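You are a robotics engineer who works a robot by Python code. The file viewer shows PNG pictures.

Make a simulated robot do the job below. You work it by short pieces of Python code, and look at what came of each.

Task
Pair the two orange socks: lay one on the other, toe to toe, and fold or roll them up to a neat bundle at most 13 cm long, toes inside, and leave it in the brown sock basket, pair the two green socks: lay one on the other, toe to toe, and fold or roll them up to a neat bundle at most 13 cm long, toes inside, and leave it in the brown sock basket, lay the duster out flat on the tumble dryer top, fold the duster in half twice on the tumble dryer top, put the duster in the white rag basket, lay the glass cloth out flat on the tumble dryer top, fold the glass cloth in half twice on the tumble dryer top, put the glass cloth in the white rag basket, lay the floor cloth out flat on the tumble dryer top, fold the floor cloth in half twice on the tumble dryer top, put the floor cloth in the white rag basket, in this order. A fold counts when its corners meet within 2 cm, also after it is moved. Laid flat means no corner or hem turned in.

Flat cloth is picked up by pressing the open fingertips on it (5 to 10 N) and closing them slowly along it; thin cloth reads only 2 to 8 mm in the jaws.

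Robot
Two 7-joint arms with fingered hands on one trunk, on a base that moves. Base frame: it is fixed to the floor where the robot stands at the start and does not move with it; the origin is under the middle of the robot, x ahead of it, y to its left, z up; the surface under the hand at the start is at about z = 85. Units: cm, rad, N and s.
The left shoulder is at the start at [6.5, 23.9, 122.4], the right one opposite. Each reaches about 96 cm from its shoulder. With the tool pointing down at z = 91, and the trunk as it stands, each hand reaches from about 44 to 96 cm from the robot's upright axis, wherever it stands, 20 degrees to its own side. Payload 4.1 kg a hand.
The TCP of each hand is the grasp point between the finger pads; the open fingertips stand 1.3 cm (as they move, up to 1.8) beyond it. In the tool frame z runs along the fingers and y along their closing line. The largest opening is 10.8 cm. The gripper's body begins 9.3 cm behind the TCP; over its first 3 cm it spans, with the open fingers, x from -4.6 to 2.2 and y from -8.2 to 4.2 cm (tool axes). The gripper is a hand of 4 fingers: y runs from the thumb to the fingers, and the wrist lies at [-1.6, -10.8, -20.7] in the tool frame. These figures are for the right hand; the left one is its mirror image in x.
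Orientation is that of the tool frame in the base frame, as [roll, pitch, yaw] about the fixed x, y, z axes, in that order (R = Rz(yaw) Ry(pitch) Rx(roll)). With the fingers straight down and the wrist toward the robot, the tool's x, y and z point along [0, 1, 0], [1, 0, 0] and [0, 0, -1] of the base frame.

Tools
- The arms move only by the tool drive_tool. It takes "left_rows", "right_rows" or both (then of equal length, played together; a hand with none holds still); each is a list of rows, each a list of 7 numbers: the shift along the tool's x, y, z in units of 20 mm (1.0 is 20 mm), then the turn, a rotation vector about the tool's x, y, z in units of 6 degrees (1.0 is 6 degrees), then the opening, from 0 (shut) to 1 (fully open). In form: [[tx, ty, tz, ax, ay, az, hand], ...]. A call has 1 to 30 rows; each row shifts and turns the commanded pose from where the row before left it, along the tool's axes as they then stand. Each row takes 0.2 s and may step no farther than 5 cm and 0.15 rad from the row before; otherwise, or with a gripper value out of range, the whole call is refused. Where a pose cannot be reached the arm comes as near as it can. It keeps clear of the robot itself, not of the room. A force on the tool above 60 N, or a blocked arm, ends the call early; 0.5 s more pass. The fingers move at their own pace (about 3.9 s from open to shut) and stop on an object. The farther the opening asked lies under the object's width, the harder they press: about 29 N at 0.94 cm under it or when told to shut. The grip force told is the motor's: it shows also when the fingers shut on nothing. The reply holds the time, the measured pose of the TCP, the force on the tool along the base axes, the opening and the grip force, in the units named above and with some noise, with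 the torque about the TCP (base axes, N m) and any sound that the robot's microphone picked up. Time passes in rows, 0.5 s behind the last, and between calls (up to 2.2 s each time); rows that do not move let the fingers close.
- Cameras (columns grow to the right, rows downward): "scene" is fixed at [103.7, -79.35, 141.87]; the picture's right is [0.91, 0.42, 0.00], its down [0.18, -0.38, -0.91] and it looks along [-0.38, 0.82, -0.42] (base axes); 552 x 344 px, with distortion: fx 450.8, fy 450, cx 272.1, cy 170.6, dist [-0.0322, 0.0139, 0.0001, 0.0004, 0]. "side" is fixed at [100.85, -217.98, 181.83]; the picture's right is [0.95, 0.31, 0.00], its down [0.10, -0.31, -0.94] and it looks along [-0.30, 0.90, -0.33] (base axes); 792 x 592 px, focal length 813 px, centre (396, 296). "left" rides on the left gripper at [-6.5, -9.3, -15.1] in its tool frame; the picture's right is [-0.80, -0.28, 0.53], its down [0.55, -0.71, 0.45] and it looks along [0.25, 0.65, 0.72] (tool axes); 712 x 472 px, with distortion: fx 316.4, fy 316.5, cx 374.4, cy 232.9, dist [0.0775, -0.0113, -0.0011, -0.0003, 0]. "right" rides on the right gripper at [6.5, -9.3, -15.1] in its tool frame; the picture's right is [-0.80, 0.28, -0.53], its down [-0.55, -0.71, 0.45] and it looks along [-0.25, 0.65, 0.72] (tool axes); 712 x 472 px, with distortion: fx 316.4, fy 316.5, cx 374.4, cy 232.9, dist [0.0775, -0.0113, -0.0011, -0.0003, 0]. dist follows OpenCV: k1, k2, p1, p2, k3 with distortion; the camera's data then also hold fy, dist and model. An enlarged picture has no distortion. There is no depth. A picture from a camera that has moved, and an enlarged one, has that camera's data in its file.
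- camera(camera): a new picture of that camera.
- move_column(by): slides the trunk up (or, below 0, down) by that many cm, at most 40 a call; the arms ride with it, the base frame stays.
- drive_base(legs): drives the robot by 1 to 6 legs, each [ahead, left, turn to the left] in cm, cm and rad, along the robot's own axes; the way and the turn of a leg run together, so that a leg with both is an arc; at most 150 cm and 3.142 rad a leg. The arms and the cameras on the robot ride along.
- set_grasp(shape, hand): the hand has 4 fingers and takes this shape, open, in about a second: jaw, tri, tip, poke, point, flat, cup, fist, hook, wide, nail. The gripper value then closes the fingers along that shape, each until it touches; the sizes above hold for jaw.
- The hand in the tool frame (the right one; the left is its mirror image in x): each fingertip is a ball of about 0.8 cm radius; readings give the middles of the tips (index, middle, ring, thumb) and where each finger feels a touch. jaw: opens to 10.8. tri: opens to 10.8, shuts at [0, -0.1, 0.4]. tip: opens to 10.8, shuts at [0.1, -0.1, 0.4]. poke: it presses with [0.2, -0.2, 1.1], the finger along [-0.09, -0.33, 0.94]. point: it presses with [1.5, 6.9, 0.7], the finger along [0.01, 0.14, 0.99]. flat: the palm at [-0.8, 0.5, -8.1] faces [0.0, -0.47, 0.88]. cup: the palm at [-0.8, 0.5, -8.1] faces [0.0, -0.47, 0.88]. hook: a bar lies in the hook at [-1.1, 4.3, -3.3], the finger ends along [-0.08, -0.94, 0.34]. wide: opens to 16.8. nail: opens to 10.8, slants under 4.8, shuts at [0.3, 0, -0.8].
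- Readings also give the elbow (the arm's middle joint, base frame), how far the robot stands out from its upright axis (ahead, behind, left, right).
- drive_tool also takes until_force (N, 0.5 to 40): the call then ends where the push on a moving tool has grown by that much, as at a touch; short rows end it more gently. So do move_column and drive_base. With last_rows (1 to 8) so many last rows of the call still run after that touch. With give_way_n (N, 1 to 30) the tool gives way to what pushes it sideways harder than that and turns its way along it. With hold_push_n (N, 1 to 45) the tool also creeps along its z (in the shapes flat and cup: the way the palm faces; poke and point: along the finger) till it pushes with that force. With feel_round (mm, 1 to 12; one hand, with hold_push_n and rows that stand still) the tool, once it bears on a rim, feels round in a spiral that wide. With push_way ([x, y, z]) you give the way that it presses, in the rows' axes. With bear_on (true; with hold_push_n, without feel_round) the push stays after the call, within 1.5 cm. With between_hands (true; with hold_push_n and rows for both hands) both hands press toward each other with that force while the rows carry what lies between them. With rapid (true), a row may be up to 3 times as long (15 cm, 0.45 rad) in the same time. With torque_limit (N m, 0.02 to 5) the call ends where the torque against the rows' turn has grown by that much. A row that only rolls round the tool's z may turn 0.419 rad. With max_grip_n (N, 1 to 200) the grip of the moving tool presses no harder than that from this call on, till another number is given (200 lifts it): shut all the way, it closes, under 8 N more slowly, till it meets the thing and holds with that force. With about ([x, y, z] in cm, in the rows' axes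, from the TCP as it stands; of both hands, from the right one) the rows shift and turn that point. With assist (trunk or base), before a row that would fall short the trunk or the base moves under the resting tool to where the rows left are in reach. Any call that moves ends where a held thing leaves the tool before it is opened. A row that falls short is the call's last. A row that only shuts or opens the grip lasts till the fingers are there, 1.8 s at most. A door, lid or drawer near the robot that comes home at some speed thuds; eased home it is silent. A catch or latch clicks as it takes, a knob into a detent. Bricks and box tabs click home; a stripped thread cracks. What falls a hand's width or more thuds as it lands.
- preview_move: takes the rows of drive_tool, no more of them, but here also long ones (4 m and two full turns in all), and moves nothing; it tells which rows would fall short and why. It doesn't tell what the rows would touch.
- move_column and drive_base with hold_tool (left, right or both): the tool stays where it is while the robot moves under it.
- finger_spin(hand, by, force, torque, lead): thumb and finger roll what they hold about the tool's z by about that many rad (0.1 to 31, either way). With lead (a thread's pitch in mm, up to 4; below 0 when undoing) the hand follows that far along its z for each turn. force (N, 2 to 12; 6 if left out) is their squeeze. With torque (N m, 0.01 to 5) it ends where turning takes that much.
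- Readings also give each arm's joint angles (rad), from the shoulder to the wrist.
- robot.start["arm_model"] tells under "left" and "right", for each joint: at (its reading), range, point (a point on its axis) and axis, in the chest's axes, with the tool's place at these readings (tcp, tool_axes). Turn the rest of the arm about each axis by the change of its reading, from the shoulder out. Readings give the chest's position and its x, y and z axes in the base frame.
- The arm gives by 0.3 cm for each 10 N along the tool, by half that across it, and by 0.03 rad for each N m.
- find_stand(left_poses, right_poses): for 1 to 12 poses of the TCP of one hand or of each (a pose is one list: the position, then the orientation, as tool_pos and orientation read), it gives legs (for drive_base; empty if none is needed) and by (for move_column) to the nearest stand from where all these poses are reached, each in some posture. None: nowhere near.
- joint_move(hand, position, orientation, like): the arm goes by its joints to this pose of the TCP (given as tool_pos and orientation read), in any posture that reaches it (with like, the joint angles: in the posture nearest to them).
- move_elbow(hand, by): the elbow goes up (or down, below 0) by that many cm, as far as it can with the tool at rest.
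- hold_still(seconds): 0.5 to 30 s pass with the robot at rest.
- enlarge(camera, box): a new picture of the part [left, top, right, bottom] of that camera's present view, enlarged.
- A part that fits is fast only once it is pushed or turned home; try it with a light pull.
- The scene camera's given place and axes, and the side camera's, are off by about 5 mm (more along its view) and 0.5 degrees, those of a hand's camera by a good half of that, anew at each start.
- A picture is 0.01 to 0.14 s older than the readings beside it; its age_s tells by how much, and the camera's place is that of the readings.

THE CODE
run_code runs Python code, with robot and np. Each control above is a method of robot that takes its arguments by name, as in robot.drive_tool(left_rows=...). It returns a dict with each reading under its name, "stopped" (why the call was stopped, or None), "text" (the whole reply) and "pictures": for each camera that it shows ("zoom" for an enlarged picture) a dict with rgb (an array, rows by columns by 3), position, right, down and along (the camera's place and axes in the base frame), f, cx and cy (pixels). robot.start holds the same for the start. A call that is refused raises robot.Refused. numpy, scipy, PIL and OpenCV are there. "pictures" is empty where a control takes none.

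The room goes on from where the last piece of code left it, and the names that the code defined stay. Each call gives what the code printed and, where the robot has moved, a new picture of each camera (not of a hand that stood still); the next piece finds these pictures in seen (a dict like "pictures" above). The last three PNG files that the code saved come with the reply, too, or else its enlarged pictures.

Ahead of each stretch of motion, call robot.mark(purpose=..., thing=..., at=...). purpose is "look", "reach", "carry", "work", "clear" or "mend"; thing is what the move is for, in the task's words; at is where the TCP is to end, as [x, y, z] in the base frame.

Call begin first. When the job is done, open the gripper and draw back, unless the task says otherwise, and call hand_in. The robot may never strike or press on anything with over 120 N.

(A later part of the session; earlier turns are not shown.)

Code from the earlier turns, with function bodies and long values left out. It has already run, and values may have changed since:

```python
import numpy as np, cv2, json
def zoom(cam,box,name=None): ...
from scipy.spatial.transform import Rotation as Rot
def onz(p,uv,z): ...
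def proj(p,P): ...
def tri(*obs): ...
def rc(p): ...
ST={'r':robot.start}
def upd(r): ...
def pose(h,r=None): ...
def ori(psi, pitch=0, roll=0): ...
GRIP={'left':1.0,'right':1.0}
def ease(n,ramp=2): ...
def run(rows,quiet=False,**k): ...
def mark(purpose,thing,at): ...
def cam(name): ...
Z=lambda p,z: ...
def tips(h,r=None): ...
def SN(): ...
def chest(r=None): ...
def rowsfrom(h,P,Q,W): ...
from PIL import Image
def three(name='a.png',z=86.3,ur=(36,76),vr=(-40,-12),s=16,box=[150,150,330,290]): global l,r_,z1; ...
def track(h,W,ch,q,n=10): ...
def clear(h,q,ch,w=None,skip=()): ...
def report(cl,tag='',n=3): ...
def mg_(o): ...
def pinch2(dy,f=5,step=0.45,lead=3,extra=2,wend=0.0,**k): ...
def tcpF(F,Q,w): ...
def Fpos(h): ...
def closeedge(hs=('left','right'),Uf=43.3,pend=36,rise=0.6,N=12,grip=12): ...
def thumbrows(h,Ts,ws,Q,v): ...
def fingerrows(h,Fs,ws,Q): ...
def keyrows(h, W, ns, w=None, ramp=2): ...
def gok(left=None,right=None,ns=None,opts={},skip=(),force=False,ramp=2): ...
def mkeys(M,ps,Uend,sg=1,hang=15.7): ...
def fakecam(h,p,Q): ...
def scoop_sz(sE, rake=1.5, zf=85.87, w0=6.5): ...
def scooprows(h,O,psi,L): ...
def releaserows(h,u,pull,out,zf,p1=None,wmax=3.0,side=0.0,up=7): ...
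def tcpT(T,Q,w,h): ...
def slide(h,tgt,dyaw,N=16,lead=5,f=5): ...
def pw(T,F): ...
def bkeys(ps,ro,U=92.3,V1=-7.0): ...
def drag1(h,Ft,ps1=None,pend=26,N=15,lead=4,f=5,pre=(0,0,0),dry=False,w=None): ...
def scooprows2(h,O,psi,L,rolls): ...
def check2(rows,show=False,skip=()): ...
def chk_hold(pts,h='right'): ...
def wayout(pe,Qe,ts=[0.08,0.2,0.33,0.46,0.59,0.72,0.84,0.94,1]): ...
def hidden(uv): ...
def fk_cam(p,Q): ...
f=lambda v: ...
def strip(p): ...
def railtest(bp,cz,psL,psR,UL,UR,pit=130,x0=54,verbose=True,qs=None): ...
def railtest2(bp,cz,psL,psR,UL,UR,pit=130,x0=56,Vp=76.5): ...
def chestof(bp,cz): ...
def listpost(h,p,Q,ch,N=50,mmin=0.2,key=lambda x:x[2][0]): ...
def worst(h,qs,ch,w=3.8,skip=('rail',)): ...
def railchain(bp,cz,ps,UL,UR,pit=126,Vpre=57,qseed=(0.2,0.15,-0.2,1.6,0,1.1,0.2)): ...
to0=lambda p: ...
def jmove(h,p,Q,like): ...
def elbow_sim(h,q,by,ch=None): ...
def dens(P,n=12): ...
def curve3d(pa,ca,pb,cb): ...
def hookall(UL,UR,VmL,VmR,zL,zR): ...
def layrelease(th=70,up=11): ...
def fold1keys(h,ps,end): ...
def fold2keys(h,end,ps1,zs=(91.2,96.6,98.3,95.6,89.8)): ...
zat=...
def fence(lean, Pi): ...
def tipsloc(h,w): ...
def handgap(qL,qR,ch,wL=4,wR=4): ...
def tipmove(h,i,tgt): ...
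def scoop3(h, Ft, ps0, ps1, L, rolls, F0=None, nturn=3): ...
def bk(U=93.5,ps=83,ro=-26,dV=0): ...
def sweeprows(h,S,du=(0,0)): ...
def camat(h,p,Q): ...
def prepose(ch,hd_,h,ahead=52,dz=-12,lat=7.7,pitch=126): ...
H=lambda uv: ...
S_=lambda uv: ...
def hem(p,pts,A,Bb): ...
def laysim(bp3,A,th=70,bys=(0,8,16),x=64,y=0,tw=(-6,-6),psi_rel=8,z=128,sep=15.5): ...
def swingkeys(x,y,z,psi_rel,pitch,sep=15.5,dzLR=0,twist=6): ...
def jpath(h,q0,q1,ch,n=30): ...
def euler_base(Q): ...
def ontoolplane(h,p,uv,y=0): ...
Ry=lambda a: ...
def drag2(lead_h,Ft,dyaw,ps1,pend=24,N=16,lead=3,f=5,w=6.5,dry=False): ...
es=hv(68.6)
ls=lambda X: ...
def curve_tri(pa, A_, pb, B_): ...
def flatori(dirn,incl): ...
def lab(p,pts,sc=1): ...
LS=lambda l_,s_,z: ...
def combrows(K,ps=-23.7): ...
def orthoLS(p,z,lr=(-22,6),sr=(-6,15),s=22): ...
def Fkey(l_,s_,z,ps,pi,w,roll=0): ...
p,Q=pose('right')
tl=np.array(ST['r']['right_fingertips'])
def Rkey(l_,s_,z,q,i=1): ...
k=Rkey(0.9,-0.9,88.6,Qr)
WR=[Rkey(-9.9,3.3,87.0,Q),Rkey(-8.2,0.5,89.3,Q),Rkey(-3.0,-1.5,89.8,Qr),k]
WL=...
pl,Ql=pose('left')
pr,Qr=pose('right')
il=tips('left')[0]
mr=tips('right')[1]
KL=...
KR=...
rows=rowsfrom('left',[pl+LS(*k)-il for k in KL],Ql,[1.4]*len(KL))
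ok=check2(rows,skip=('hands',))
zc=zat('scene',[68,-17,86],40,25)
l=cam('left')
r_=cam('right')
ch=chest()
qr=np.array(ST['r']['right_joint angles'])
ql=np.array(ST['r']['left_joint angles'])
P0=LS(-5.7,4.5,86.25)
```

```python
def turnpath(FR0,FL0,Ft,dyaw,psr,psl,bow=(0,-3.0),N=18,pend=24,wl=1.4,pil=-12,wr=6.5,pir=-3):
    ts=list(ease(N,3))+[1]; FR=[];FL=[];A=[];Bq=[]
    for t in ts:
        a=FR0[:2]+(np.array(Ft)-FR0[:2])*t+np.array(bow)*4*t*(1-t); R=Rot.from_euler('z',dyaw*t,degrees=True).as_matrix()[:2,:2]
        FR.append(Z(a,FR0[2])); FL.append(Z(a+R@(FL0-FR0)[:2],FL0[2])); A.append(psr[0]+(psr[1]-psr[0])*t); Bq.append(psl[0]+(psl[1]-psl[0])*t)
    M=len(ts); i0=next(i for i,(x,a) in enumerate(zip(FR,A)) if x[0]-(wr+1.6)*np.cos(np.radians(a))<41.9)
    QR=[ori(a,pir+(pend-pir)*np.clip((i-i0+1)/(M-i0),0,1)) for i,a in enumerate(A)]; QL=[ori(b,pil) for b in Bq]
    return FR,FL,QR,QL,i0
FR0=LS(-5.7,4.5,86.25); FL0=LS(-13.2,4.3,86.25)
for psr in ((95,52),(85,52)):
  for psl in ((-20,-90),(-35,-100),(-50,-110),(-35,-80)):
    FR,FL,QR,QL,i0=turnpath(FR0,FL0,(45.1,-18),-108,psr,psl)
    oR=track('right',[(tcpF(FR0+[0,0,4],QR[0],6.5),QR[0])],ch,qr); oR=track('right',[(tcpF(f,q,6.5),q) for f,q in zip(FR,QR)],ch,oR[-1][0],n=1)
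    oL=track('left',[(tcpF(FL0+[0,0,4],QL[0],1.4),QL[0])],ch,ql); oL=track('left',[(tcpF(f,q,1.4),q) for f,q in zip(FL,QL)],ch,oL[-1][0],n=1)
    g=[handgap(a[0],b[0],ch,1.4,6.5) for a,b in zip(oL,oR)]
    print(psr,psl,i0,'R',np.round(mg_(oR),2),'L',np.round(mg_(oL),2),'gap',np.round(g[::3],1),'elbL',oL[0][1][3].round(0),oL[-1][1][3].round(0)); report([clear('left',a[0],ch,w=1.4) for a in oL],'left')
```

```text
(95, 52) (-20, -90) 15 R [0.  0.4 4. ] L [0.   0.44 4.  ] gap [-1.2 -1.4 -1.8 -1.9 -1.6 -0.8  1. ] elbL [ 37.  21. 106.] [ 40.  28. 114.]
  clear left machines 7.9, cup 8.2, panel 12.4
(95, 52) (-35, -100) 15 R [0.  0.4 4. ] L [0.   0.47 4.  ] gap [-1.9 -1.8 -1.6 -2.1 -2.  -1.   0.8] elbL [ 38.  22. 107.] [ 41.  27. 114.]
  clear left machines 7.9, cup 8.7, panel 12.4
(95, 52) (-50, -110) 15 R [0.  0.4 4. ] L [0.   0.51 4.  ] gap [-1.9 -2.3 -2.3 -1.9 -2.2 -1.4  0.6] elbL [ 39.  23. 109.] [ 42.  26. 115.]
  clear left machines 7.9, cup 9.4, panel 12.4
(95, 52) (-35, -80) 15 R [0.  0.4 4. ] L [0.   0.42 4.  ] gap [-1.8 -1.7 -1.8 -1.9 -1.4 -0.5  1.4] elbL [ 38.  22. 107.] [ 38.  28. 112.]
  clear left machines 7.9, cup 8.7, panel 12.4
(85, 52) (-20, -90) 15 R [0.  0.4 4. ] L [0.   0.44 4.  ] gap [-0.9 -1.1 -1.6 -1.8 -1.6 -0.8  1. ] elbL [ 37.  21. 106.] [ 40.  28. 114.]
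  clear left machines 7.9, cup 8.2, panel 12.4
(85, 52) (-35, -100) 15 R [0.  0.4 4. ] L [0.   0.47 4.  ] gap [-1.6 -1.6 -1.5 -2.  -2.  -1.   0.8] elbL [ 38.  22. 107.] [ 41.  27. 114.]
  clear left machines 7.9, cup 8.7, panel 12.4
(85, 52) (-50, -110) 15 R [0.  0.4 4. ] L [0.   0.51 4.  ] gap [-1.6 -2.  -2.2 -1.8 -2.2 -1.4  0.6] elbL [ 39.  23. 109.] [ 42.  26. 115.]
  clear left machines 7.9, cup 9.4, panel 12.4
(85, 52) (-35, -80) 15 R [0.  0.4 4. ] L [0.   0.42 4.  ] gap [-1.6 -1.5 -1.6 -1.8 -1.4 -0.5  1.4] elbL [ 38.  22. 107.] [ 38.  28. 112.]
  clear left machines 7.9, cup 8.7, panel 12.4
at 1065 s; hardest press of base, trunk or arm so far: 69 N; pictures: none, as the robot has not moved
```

```python
FR0=LS(-5.6,4.5,86.25); FL0=LS(-13.8,4.3,86.25)
for psr in ((85,52),(70,52)):
  for psl in ((-15,-80),(-30,-90),(-15,-60)):
   for wl,pil in ((10.0,-1.5),):
    FR,FL,QR,QL,i0=turnpath(FR0,FL0,(45.1,-18),-108,psr,psl,wl=wl,pil=pil)
    oR=track('right',[(tcpF(FR0+[0,0,4],QR[0],6.5),QR[0])],ch,qr); oR=track('right',[(tcpF(f,q,6.5),q) for f,q in zip(FR,QR)],ch,oR[-1][0],n=1)
    oL=track('left',[(tcpF(FL0+[0,0,4],QL[0],wl),QL[0])],ch,ql); oL=track('left',[(tcpF(f,q,wl),q) for f,q in zip(FL,QL)],ch,oL[-1][0],n=1)
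    g=[handgap(a[0],b[0],ch,wl,6.5) for a,b in zip(oL,oR)]
    print(psr,psl,i0,'R',np.round(mg_(oR),2),'L',np.round(mg_(oL),2),'gap',np.round(g[::3],1),'elbL',oL[0][1][3].round(0),oL[-1][1][3].round(0)); report([clear('left',a[0],ch,w=wl) for a in oL],'left')
```

```text
(85, 52) (-15, -80) 15 R [0.  0.4 4. ] L [0.   0.33 4.  ] gap [3.3 3.  2.6 2.2 1.9 2.5 4.4] elbL [ 31.  24. 103.] [ 38.  35. 119.]
  clear left machines 7.8, cup 11.1, panel 11.9
(85, 52) (-30, -90) 15 R [0.  0.4 4. ] L [0.   0.36 4.  ] gap [2.8 2.8 2.6 2.2 1.9 2.5 4.4] elbL [ 31.  27. 105.] [ 39.  34. 120.]
  clear left machines 7.8, cup 11.8, panel 12.5
(85, 52) (-15, -60) 15 R [0.  0.4 4. ] L [0.   0.29 4.  ] gap [3.3 3.  2.6 2.2 1.9 2.4 4.4] elbL [ 31.  24. 103.] [ 33.  35. 113.]
  clear left machines 7.8, cup 11.1, panel 11.1
(70, 52) (-15, -80) 15 R [0.  0.4 4. ] L [0.   0.33 4.  ] gap [3.8 3.4 2.8 2.3 2.  2.5 4.4] elbL [ 31.  24. 103.] [ 38.  35. 119.]
  clear left machines 7.8, cup 11.1, panel 11.9
(70, 52) (-30, -90) 15 R [0.  0.4 4. ] L [0.   0.36 4.  ] gap [3.2 3.1 2.8 2.3 2.  2.5 4.4] elbL [ 31.  27. 105.] [ 39.  34. 120.]
  clear left machines 7.8, cup 11.8, panel 12.5
(70, 52) (-15, -60) 15 R [0.  0.4 4. ] L [0.   0.29 4.  ] gap [3.8 3.4 2.8 2.3 2.  2.4 4.4] elbL [ 31.  24. 103.] [ 33.  35. 113.]
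  clear left machines 7.8, cup 11.1, panel 11.1
at 1065 s; hardest press of base, trunk or arm so far: 69 N; pictures: none, as the robot has not moved
```

```python
pl,Ql=pose('left'); pr,Qr=pose('right')
WL=[(pl+[0,0,1.3]+es*0.3,Ql,1.4),Fkey(-1.5,13.0,89.6,-21.4,-13,3.0),Fkey(-4.0,13.6,91.5,-21.4,-6,5.5)]
WR=[(pr+[0,0,0.05],Qr,10.8),(pr+[0,0,2.2]-es*0.3,Qr,10.8),(np.array([64.0,-29.0,91.5]),ori(66,-6,-3),10.8)]
mark('clear','floor cloth',WR[-1][0])
r=gok(left=WL,right=WR,ns=[2,3,4],skip=('hands',))
if r and not r['stopped']:
    r=upd(robot.set_grasp(shape='jaw',hand='right')); GRIP['right']=1.0; print(r['stopped'],r['right_shape'],r['right_width'])
zc=zat('scene',[64,-15,86],52,33); l=cam('left'); r_=cam('right')
print([ls(t) for t in tips('left')],[ls(t) for t in tips('right')])
Image.fromarray(np.vstack([np.hstack([orthoLS(l,85.4),orthoLS(r_,85.4)]),np.hstack([orthoLS(zc,85.4),orthoLS(zat('side',[64,-15,86],42,30),85.4)])])).save('a.png')
```

```text
chk left n 11 margin 0.69(j6) err 0.00 elb [ 39.  24. 110.] q [ 0.6   0.68 -0.82  1.82  0.52 -1.3   0.82]
  clear left baskets 5.4, machines 8.1, cup 10.1
 chk right n 11 margin 0.86(j4) err 0.00 elb [ 33. -57. 117.] q [ 0.95  0.57 -1.09  1.56  1.21 -1.   -0.32]
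  clear right machines 7.5, sink 10.1, baskets 16.3
  hands apart 9.4 (row 0)
  step 1.2 cm 4.4 deg
left p [67.94 -6.68 92.17] psi -21.2 z [-0.09  0.04 -1.  ] w 5.18 gf 0.1 F [-0.16  1.29  0.3 ] elb [ 39.  25. 110.] q [ 0.6   0.69 -0.82  1.82  0.51 -1.29  0.83]
right p [ 64.13 -28.99  91.54] psi 66.2 z [ 0.01 -0.12 -0.99] w 0.0 gf 0.1 F [ 3.24 -0.28 -3.8 ] elb [ 32. -57. 117.] q [ 0.95  0.57 -1.09  1.56  1.21 -1.01 -0.33]
None jaw 10.6
[array([-3.95, 12.71, 91.42]), array([-3.93, 14.64, 91.39]), array([-3.85, 16.37, 91.76]), array([-10.96,  13.95,  92.23])] [array([-3.48, -2.66, 90.38]), array([-1.6 , -2.11, 90.41]), array([ 0.24, -2.22, 90.96]), array([ -2.44, -13.95,  91.73])]
at 1069 s; hardest press of base, trunk or arm so far: 69 N; pictures: scene, right, left, side, a.png
```

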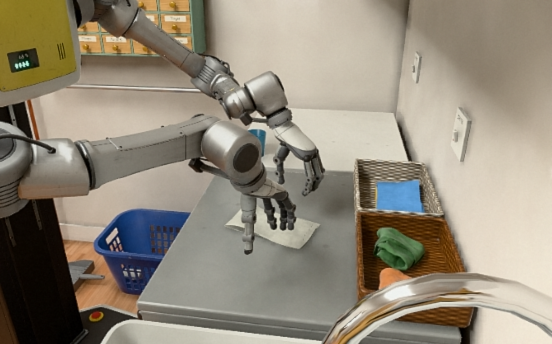

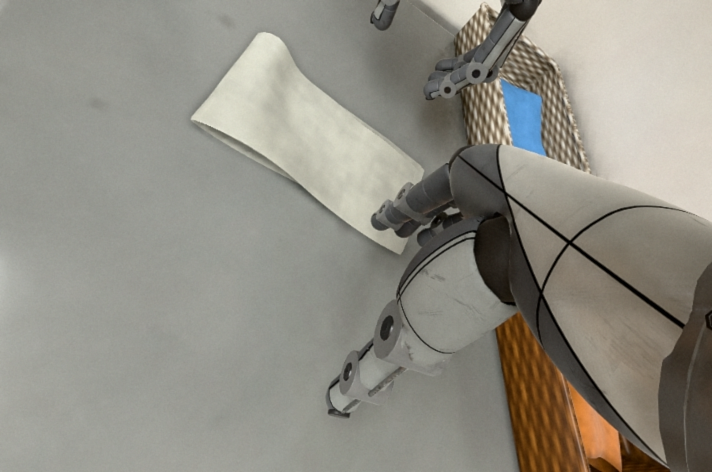

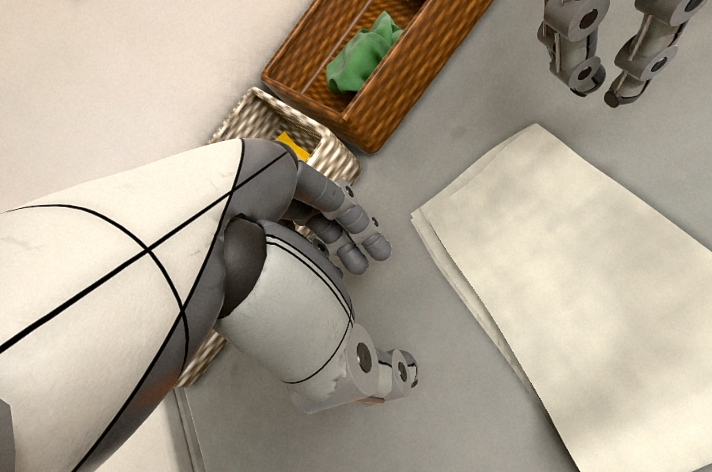

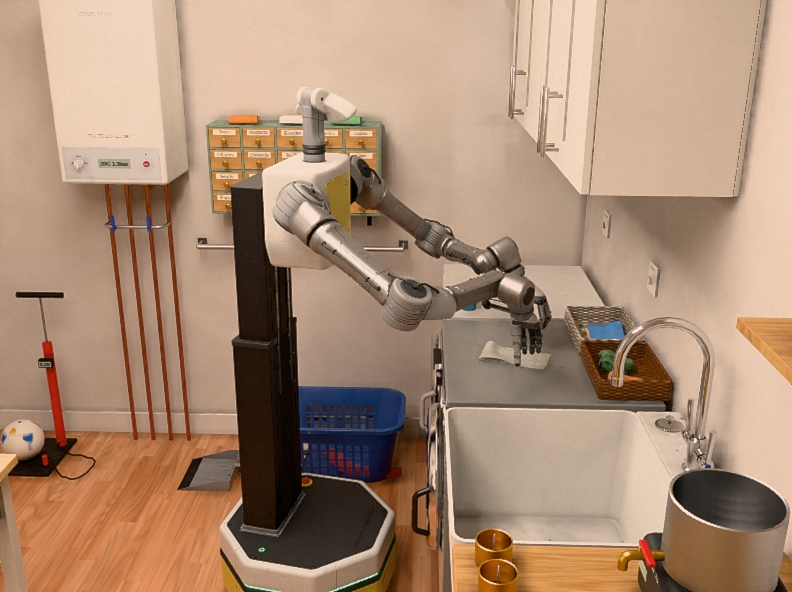

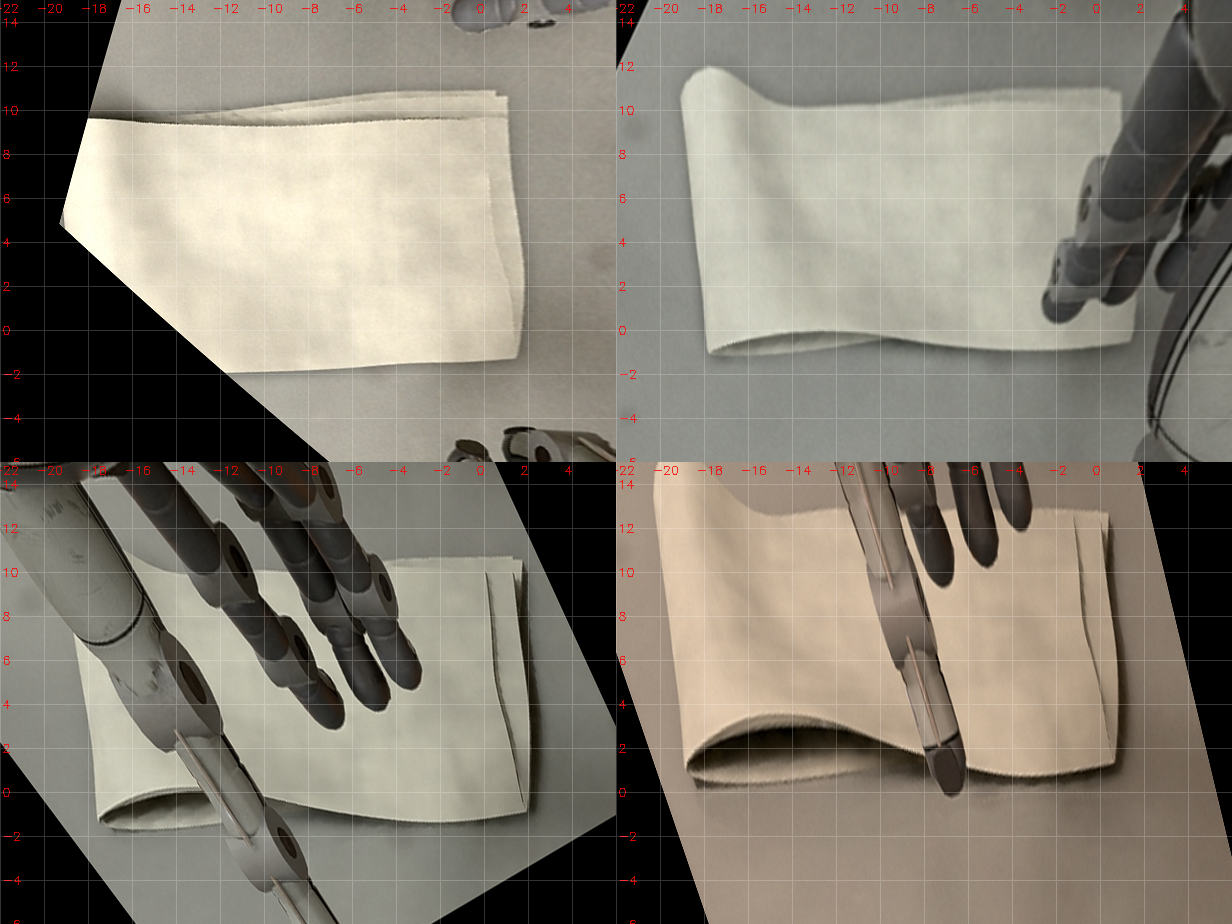

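```python
zb=rc(zoom('left',[392,188,462,238])); Image.fromarray(zb['rgb']).save('b.png')
hold_pre=dict(l=l,r=r_,zb=zb)
FR0=LS(-5.3,4.6,86.25); FL0=LS(-13.6,4.3,86.25)
def FK(F,ps,pi,w): q=ori(ps,pi); return (tcpF(F,q,w),q,w)
WR=[FK(FR0+[0.5,-2.5,3.6],78,-4,8.0),FK(FR0+[0,0,1.2],85,-3,6.5),FK(FR0+[0,0,0.1],85,-3,6.5)]
WL=[FK(FL0+[4,4.5,5.0],-22,-3,7.8),FK(FL0+[0.2,0.2,3.0],-22,-1.5,10),FK(FL0+[0,0,0.25],-22,-1.5,10)]
mark('reach','floor cloth',WR[-1][0])
r=gok(left=WL,right=WR,ns=[4,4,3])
print([ls(t) for t in tips('left')],[ls(t) for t in tips('right')])
zc=zat('scene',[64,-15,86],52,33); Image.fromarray(zc['rgb']).save('a.png')
```

```text
chk left n 13 margin 0.36(j4) err 0.00 elb [ 31.  25. 103.] q [ 0.35  0.61 -0.99  2.07  0.1  -1.36  1.03]
  clear left machines 8.3, cup 10.2, panel 13.8
 chk right n 13 margin 0.68(j2) err 0.00 elb [ 37. -46. 116.] q [ 1.04  0.28 -1.09  1.12  1.49 -1.04 -0.86]
  clear right machines 8.2, baskets 12.1, sink 12.6
  hands apart 3.2 (row 11)
  step 2.5 cm 3.1 deg
left p [ 53.36 -10.85  87.06] psi -22.1 z [-0.03  0.01 -1.  ] w 10.04 gf 0.0 F [-1.07 -0.12 -0.9 ] elb [ 30.  25. 103.] q [ 0.35  0.6  -0.98  2.07  0.1  -1.36  1.02]
right p [ 66.31 -19.86  86.95] psi 84.9 z [-0.01 -0.05 -1.  ] w 6.47 gf 0.1 F [ 0.35  0.52 -2.4 ] elb [ 37. -45. 116.] q [ 1.04  0.27 -1.08  1.11  1.48 -1.05 -0.87]
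[array([-13.65,   3.43,  86.47]), array([-13.61,   5.27,  86.52]), array([-13.69,   7.21,  86.72]), array([-25.23,   5.26,  86.97])] [array([-6.  ,  4.38, 86.3 ]), array([-4.32,  4.91, 86.38]), array([-2.78,  5.51, 86.68]), array([-2.62, -2.94, 86.9 ])]
at 1072 s; hardest press of base, trunk or arm so far: 69 N; pictures: scene, right, left, side, b.png, a.png
```

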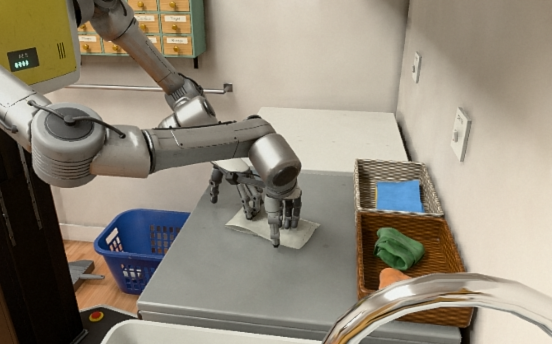

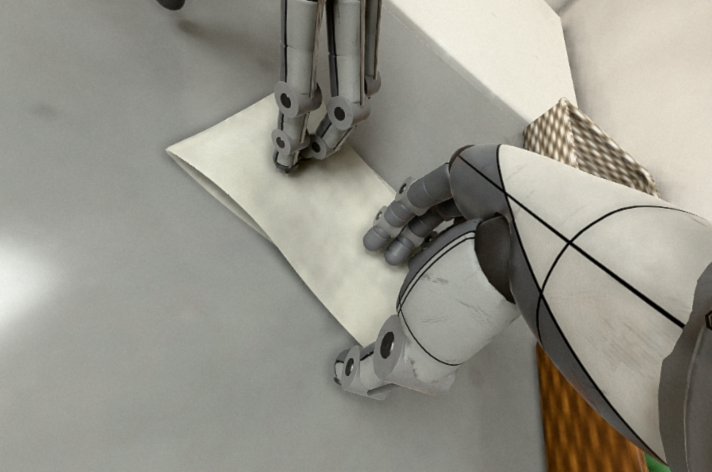

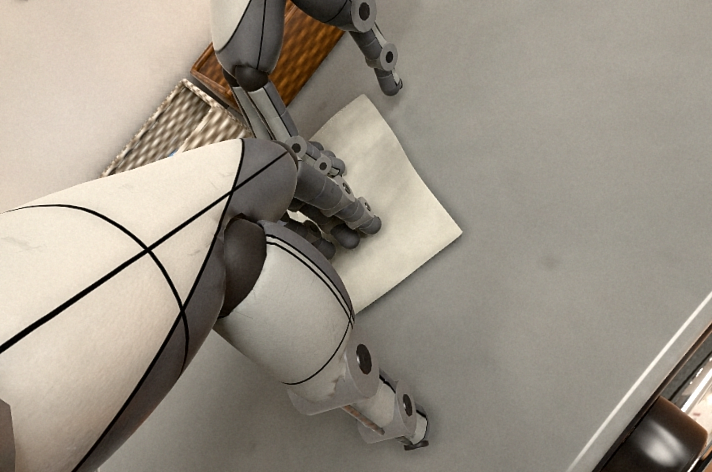

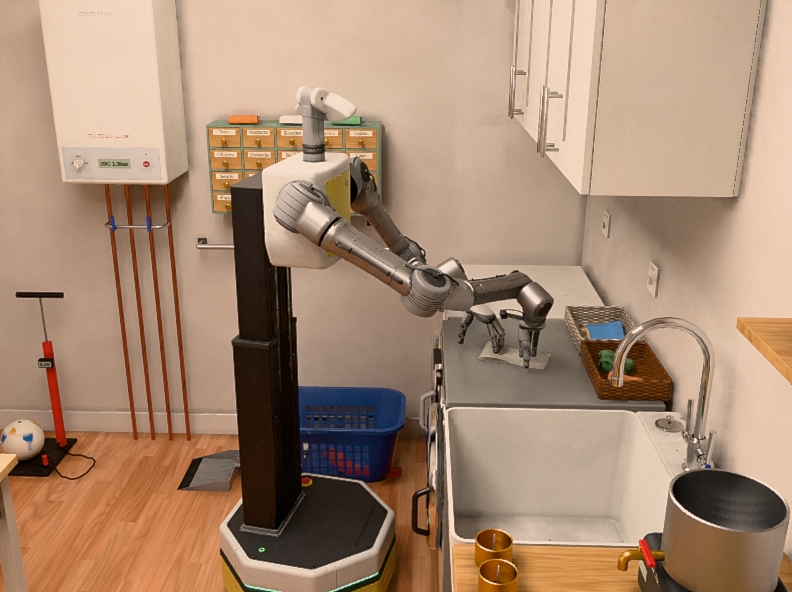

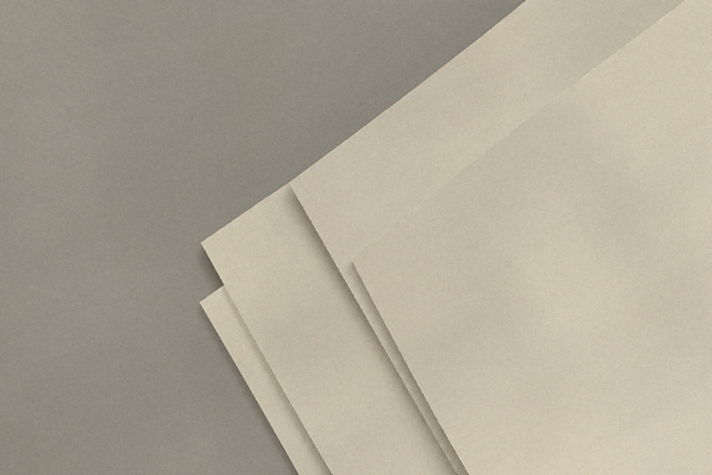

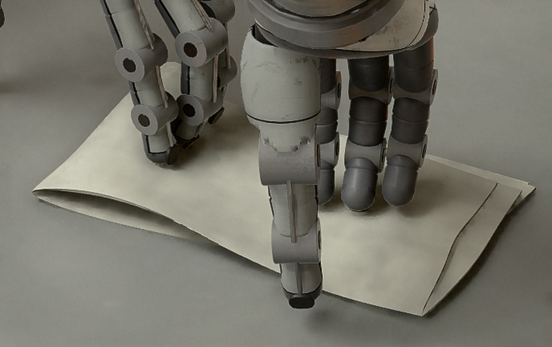

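```python
for n,uv,z in [('L1',(199,302),85.1),('L2',(201,243),85.25),('L3',(290,183),85.4),('L4',(352,261),85.55)]: print(n,ls(onz(zb,uv,z)))
FR0=Fpos('right'); FL0=Fpos('left'); pl,Ql=pose('left'); pr,Qr=pose('right'); locR=Qr.T@(FR0-pr); locL=Ql.T@(FL0-pl)
N=22; ts=[0,0,0]+list(ease(N,3))+[1]; PR=[];PL=[];QR=[];QL=[]
for i,t in enumerate(ts):
    a=FR0[:2]+(np.array([45.1,-18.0])-FR0[:2])*t+np.array([0,-3.0])*4*t*(1-t); R=Rot.from_euler('z',-107*t,degrees=True).as_matrix()[:2,:2]
    qr_=ori(85-32*t,-3-5*min(1,(i+1)/3)*min(1,(1-t)/0.15)); ql_=ori(-22-68*t,-1.5)
    PR.append(Z(a,FR0[2])-qr_@locR); PL.append(Z(a+R@(FL0-FR0)[:2],FL0[2]-0.1)-ql_@locL); QR.append(qr_); QL.append(ql_)
rows=rowsfrom('right',PR,QR,[6.5]*len(ts)); rows.update(rowsfrom('left',PL,QL,[10]*len(ts)))
ok=check2(rows); t=robot.preview_move(**rows)['text']; print(t[:80],{k:np.abs(np.array(v))[:,:6].max(0).round(2) for k,v in rows.items()})
mark('carry','floor cloth',PR[-1])
if ok and 'every row' in t: r=run(rows,hold_push_n=4.5)
print(tips('left'),tips('right'))
three('a.png',85.6,(34,62),(-32,2),16,[130,160,290,280])
```

```text
L1 [ 0.68 10.95 85.1 ]
L2 [ 1.12 10.64 85.25]
L3 [ 1.01  9.63 85.4 ]
L4 [-0.19  9.49 85.55]
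 chk right n 26 margin 0.37(j4) err 0.00 elb [ 19. -58. 105.] q [ 0.5   0.59 -1.19  2.15  0.49 -1.13  0.34]
  clear right machines 8.2, panel 10.7, baskets 12.1
 chk left n 26 margin 0.34(j4) err 0.00 elb [ 39.  34. 121.] q [ 0.73  1.07 -1.34  2.12  1.06 -0.64 -0.16]
  clear left machines 8.1, cup 11.6, panel 12.4
  hands apart 1.8 (row 19)
every row is in reach
left fingertips at the last pose, as now bent (base frame) {'right_rows': array([0.64, 0.37, 0.08, 0.29, 0.04, 0.28]), 'left_rows': array([0.09, 0.34, 0.06, 0.03, 0.02, 0.6 ])}
right p [ 42.64 -21.12  86.78] psi 52.8 z [-0.02 -0.03 -1.  ] w 6.57 gf 0.1 F [ 4.51 -3.54  2.9 ] elb [ 18. -58. 105.] q [ 0.47  0.58 -1.16  2.14  0.48 -1.13  0.31]
left p [50.23 -5.35 86.72] psi -89.7 z [ 0.    0.02 -1.  ] w 10.01 gf 0.1 F [-0.39  0.11  4.4 ] elb [ 39.  35. 120.] q [ 0.72  1.07 -1.33  2.1   1.06 -0.64 -0.17]
[[ 49.34 -11.04  86.19]
 [ 51.17 -11.23  86.25]
 [ 53.1  -11.12  86.45]
 [ 50.96   0.39  86.57]] [[ 44.37 -17.44  86.11]
 [ 45.88 -18.53  86.28]
 [ 47.27 -19.41  86.59]
 [ 40.57 -24.57  86.67]]
at 1078 s; hardest press of base, trunk or arm so far: 69 N; pictures: scene, right, left, side, a.png
```

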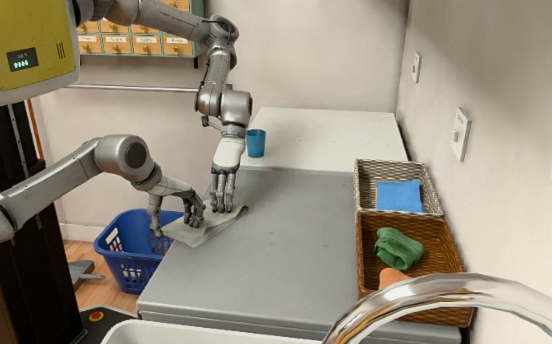

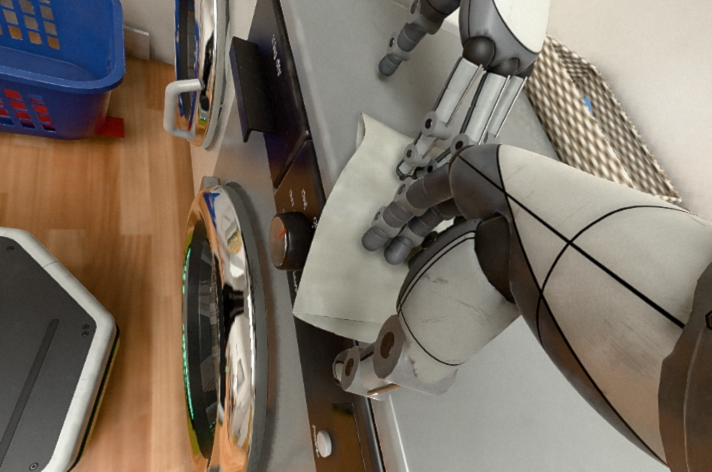

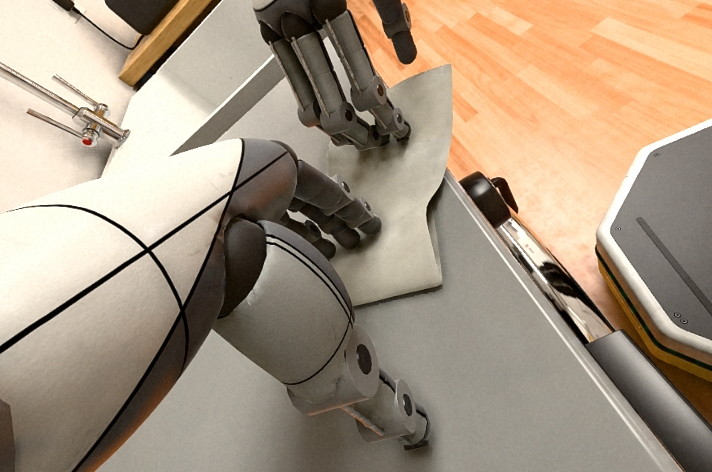

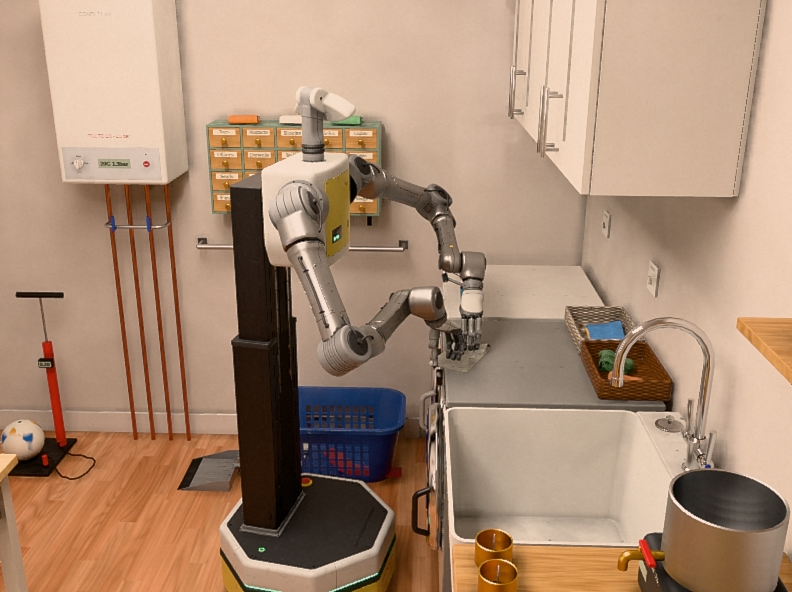

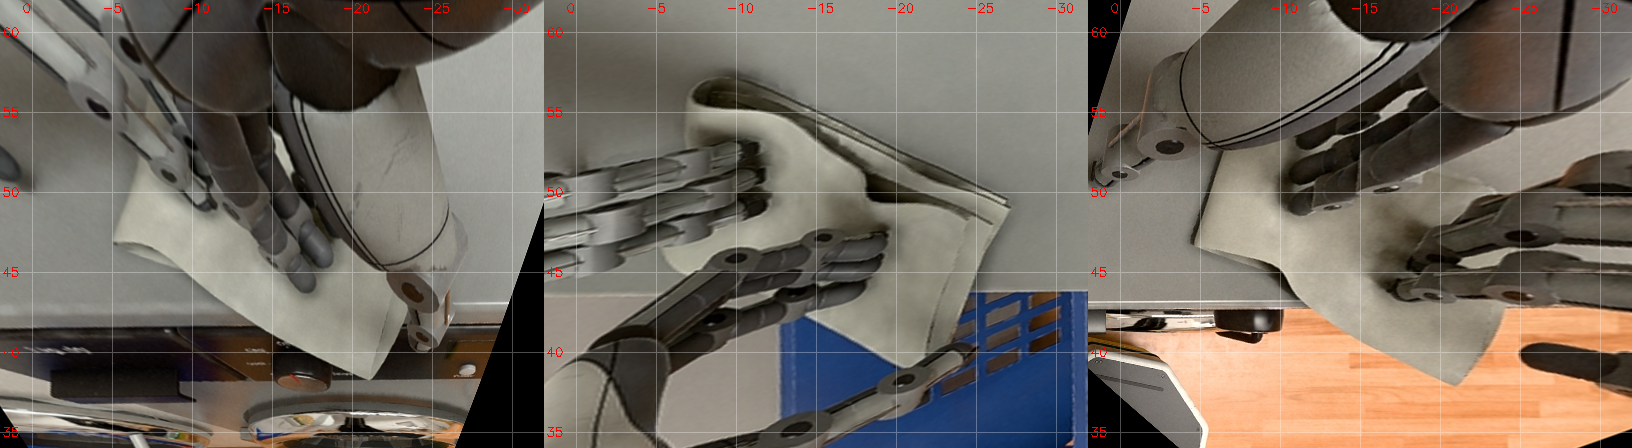

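```python
zc=zat('scene',[46,-21,86],34,21); zd=zat('side',[46,-20,86],28,21); za=rc(zoom('right',[280,250,430,370])); zb=rc(zoom('left',[310,50,470,200]))
Image.fromarray(np.vstack([za['rgb'],zb['rgb']])).save('a.png'); Image.fromarray(cv2.resize(zc['rgb'],None,fx=1.6,fy=1.6,interpolation=cv2.INTER_CUBIC)).save('b.png'); Image.fromarray(zd['rgb']).save('c.png')
```

```text
at 1078 s; hardest press of base, trunk or arm so far: 69 N; pictures: a.png, b.png, c.png
```

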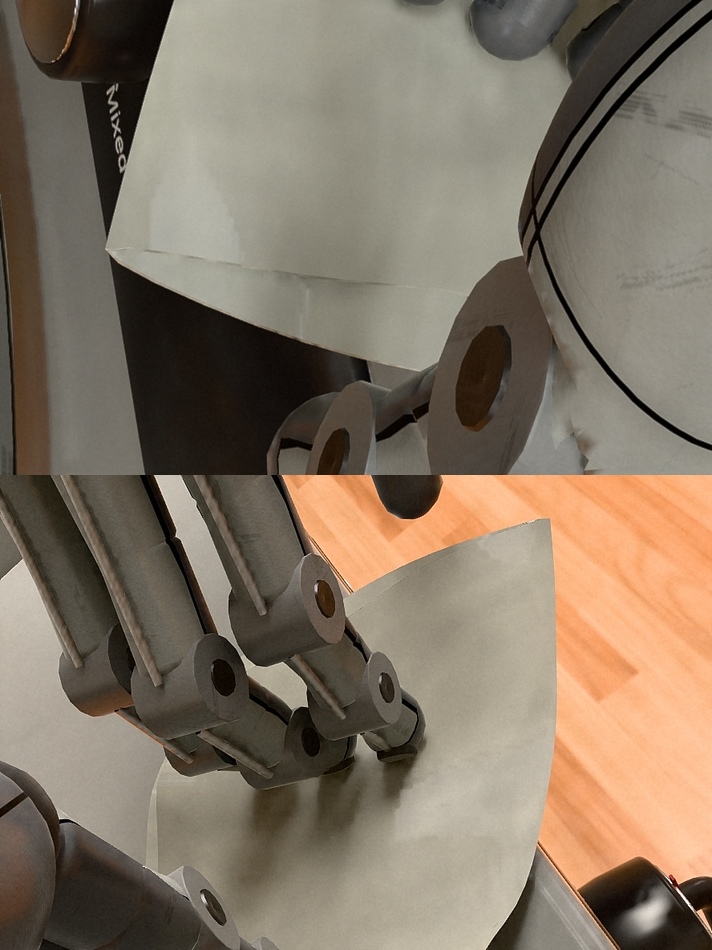

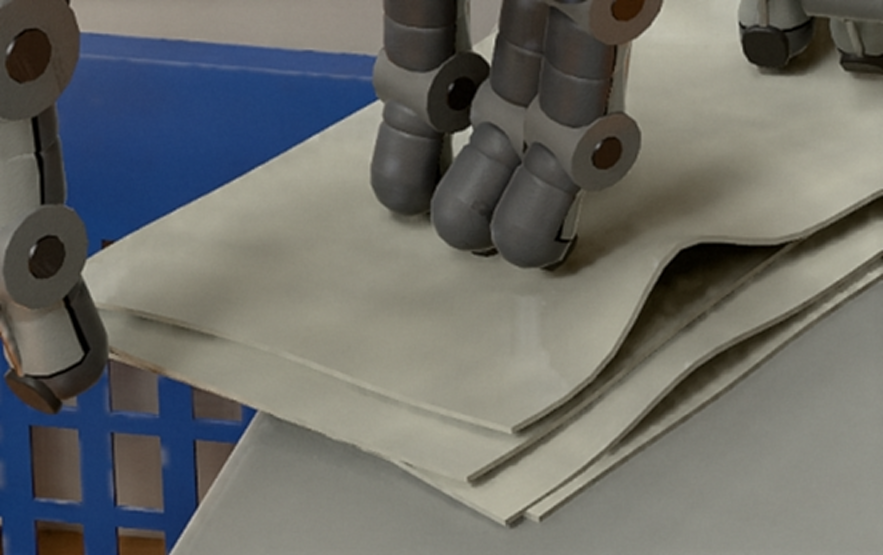

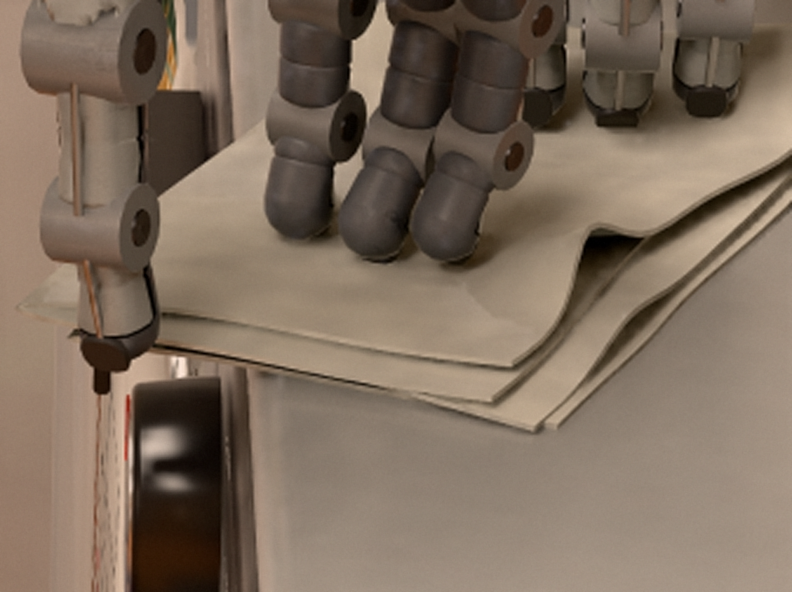

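```python
C4=[]
for n,uv,u2,z in [('L1',(537,520),(555,427),85.1),('L2',(508,524),(537,430),85.25),('L3',(470,482),(493,400),85.4),('L4',(513,431),(513,366),85.55)]:
    X=onz(zc,np.array(uv)/1.6,z); C4.append(X); print(n,X,onz(zd,u2,z),tri((zc,np.array(uv)/1.6),(zd,u2)))
C4=np.array(C4); print(np.round(np.linalg.norm(C4[:,None]-C4[None],axis=2),2))
X,e=tri((za,(106,250)),(zb,(550,44))); print('crease end',X,e)
print(onz(za,(420,370),85.4),onz(za,(460,290),85.6))
```

```text
L1 [ 49.25 -26.32  85.1 ] [ 48.89 -23.71  85.1 ] (array([ 49.06, -26.39,  85.76]), [0.58, 0.58])
L2 [ 48.88 -26.72  85.25] [ 48.5  -24.21  85.25] (array([ 48.68, -26.72,  85.85]), [0.57, 0.57])
L3 [ 47.94 -25.84  85.4 ] [ 47.65 -23.11  85.4 ] (array([ 47.82, -26.04,  86.16]), [0.59, 0.59])
L4 [ 48.26 -24.47  85.55] [ 48.09 -21.74  85.55] (array([ 48.23, -24.88,  86.43]), [0.55, 0.55])
[[0.   0.56 1.42 2.14]
 [0.56 0.   1.29 2.35]
 [1.42 1.29 0.   1.42]
 [2.14 2.35 1.42 0.  ]]
crease end [ 38.01 -21.03  85.59] [0.22, 0.22]
[ 42.75 -23.5   85.4 ] [ 43.65 -22.5   85.6 ]
at 1078 s; hardest press of base, trunk or arm so far: 69 N; pictures: none, as the robot has not moved
```

```python
def TK(T,ps,pi,w,ro=0,h='right'):
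    q=ori(ps,pi,ro); return (np.array(T,float)-q@tipsloc(h,w)[3],q,w)
pr,Qr=pose('right')
WR=[(pr+[0,0,1.3],Qr,6.5),TK((38.0,-21.3,87.6),48,9,5.5),TK((37.0,-18.4,86.6),43,19,4.5),TK((37.5,-17.9,85.3),41,24,4.5)]
for k in WR: print((tipsloc('right',k[2])@k[1].T+k[0]).round(1).tolist())
mark('mend','floor cloth',WR[-1][0])
r=gok(right=WR,ns=[2,3,3,2])
print(tips('right'))
zc=zat('scene',[45,-20,86],36,23); Image.fromarray(cv2.resize(zc['rgb'],None,fx=1.6,fy=1.6,interpolation=cv2.INTER_CUBIC)).save('b.png')
three('a.png',85.6,(34,62),(-32,2),16,[130,160,290,280])
```

```text
[[44.4, -17.4, 87.5], [45.9, -18.5, 87.5], [47.3, -19.6, 87.8], [40.5, -24.7, 88.0]]
[[41.8, -15.2, 88.6], [43.2, -16.4, 88.6], [44.5, -17.7, 88.9], [38.0, -21.3, 87.6]]
[[40.5, -13.5, 88.5], [41.8, -14.9, 88.5], [42.9, -16.3, 88.8], [37.0, -18.4, 86.6]]
[[41.0, -13.3, 87.7], [42.2, -14.7, 87.7], [43.3, -16.1, 88.0], [37.5, -17.9, 85.3]]
 chk right n 12 margin 0.29(j4) err 0.00 elb [  2. -52.  98.] q [ 0.02  0.47 -1.08  2.11 -0.12 -0.67  0.4 ]
  clear right machines 8.2, panel 9.5, doors 12.6
  hands apart 2.2 (row 0)
  step 1.4 cm 4.1 deg
right p [ 39.28 -15.91  86.43] psi 41.2 z [ 0.3   0.26 -0.92] w 4.56 gf 0.0 F [ 0.52 -2.22 -1.2 ] elb [  2. -52.  98.] q [ 0.03  0.47 -1.08  2.11 -0.1  -0.68  0.39]
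[[ 41.02 -13.4   87.21]
 [ 42.12 -14.84  87.27]
 [ 43.26 -16.1   87.68]
 [ 37.42 -17.97  84.89]]
at 1082 s; hardest press of base, trunk or arm so far: 69 N; pictures: scene, right, side, b.png, a.png
```

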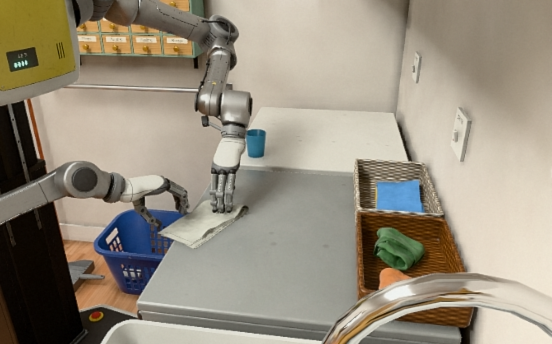

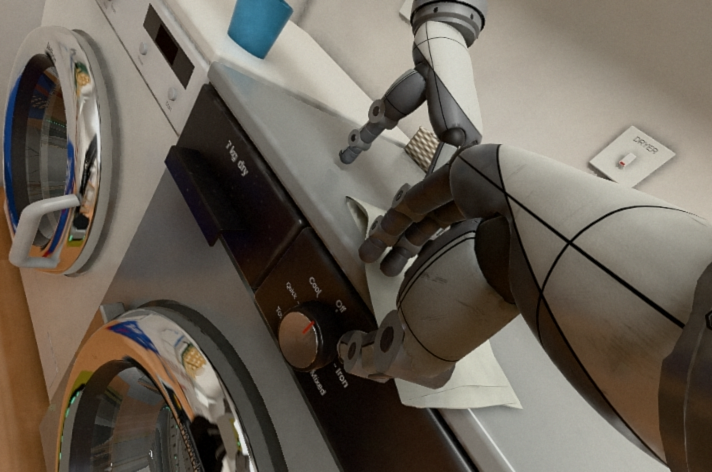

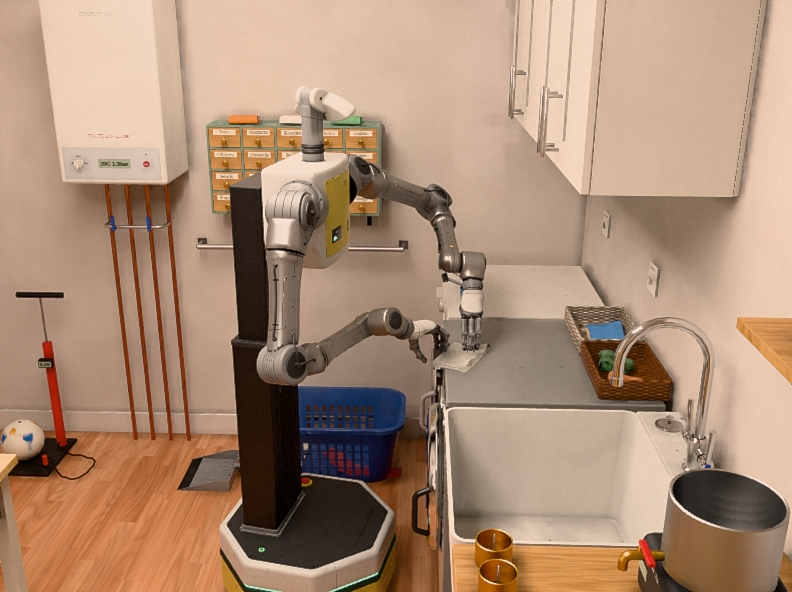

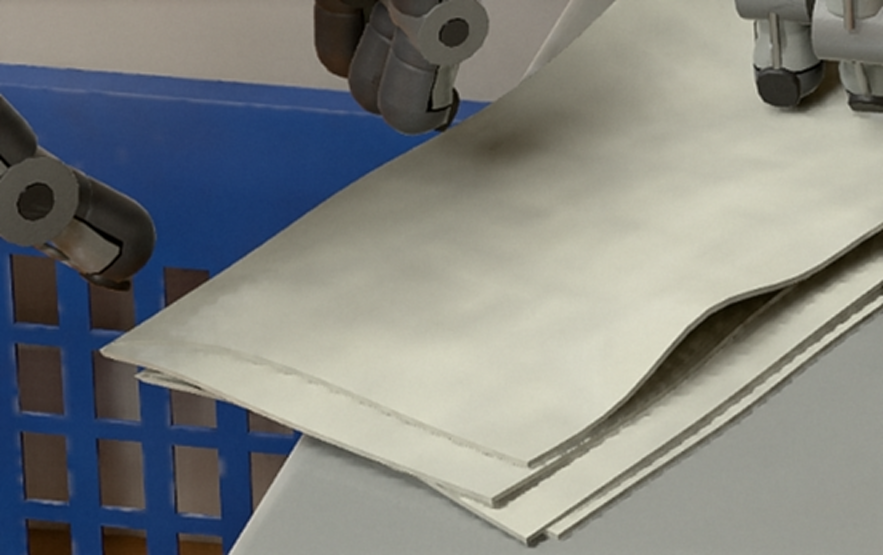

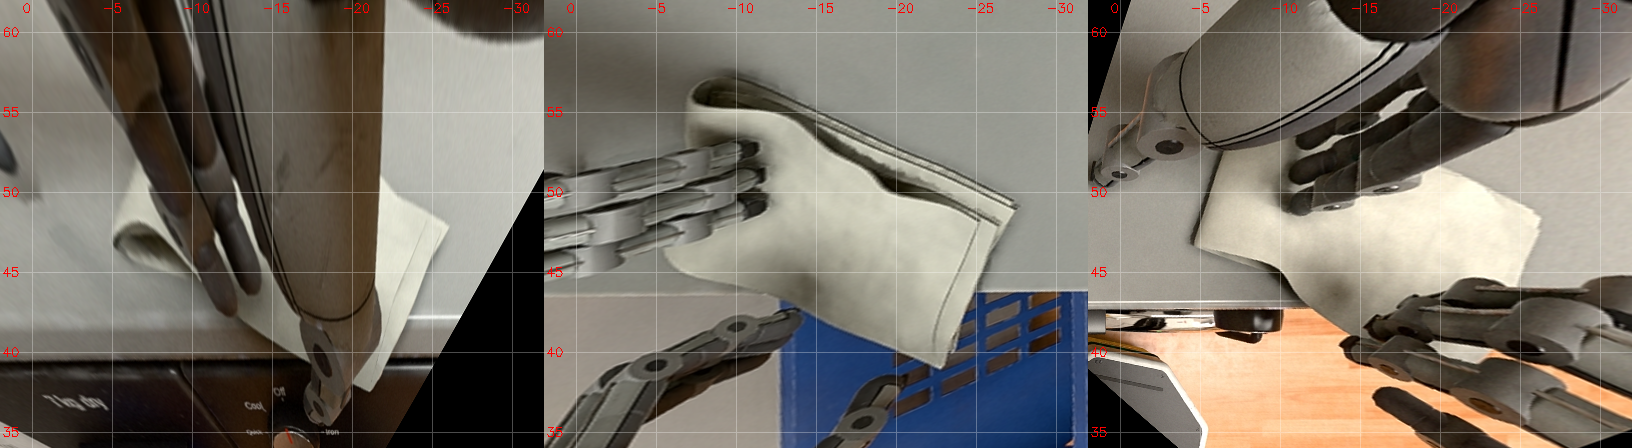

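```python
za=rc(zoom('right',[380,345,540,445])); zd=zat('side',[43,-20,86],24,18)
Image.fromarray(za['rgb']).save('a.png'); Image.fromarray(zd['rgb']).save('c.png')
def corners(p,uvs,sc=1.6):
    C=np.array([onz(p,np.array(uv)/sc,z) for uv,z in zip(uvs,(85.1,85.25,85.4,85.55))]); print(C); print(np.round(np.linalg.norm(C[:,None]-C[None],axis=2),2)); return C
C4=corners(zc,[(558,538),(530,544),(494,503),(529,465)])
print(tips('right')[3],proj(zc,[tips('right')[3]])*1.6,proj(zd,[tips('right')[3]]))
```

```text
[[ 49.21 -26.7   85.1 ]
 [ 48.85 -27.17  85.25]
 [ 47.87 -26.24  85.4 ]
 [ 48.2  -25.18  85.55]]
[[0.   0.61 1.45 1.88]
 [0.61 0.   1.35 2.11]
 [1.45 1.35 0.   1.12]
 [1.88 2.11 1.12 0.  ]]
[ 37.42 -17.97  84.89] [[124.6  239.85]] [[ 98.52 313.31]]
at 1082 s; hardest press of base, trunk or arm so far: 69 N; pictures: a.png, c.png
```

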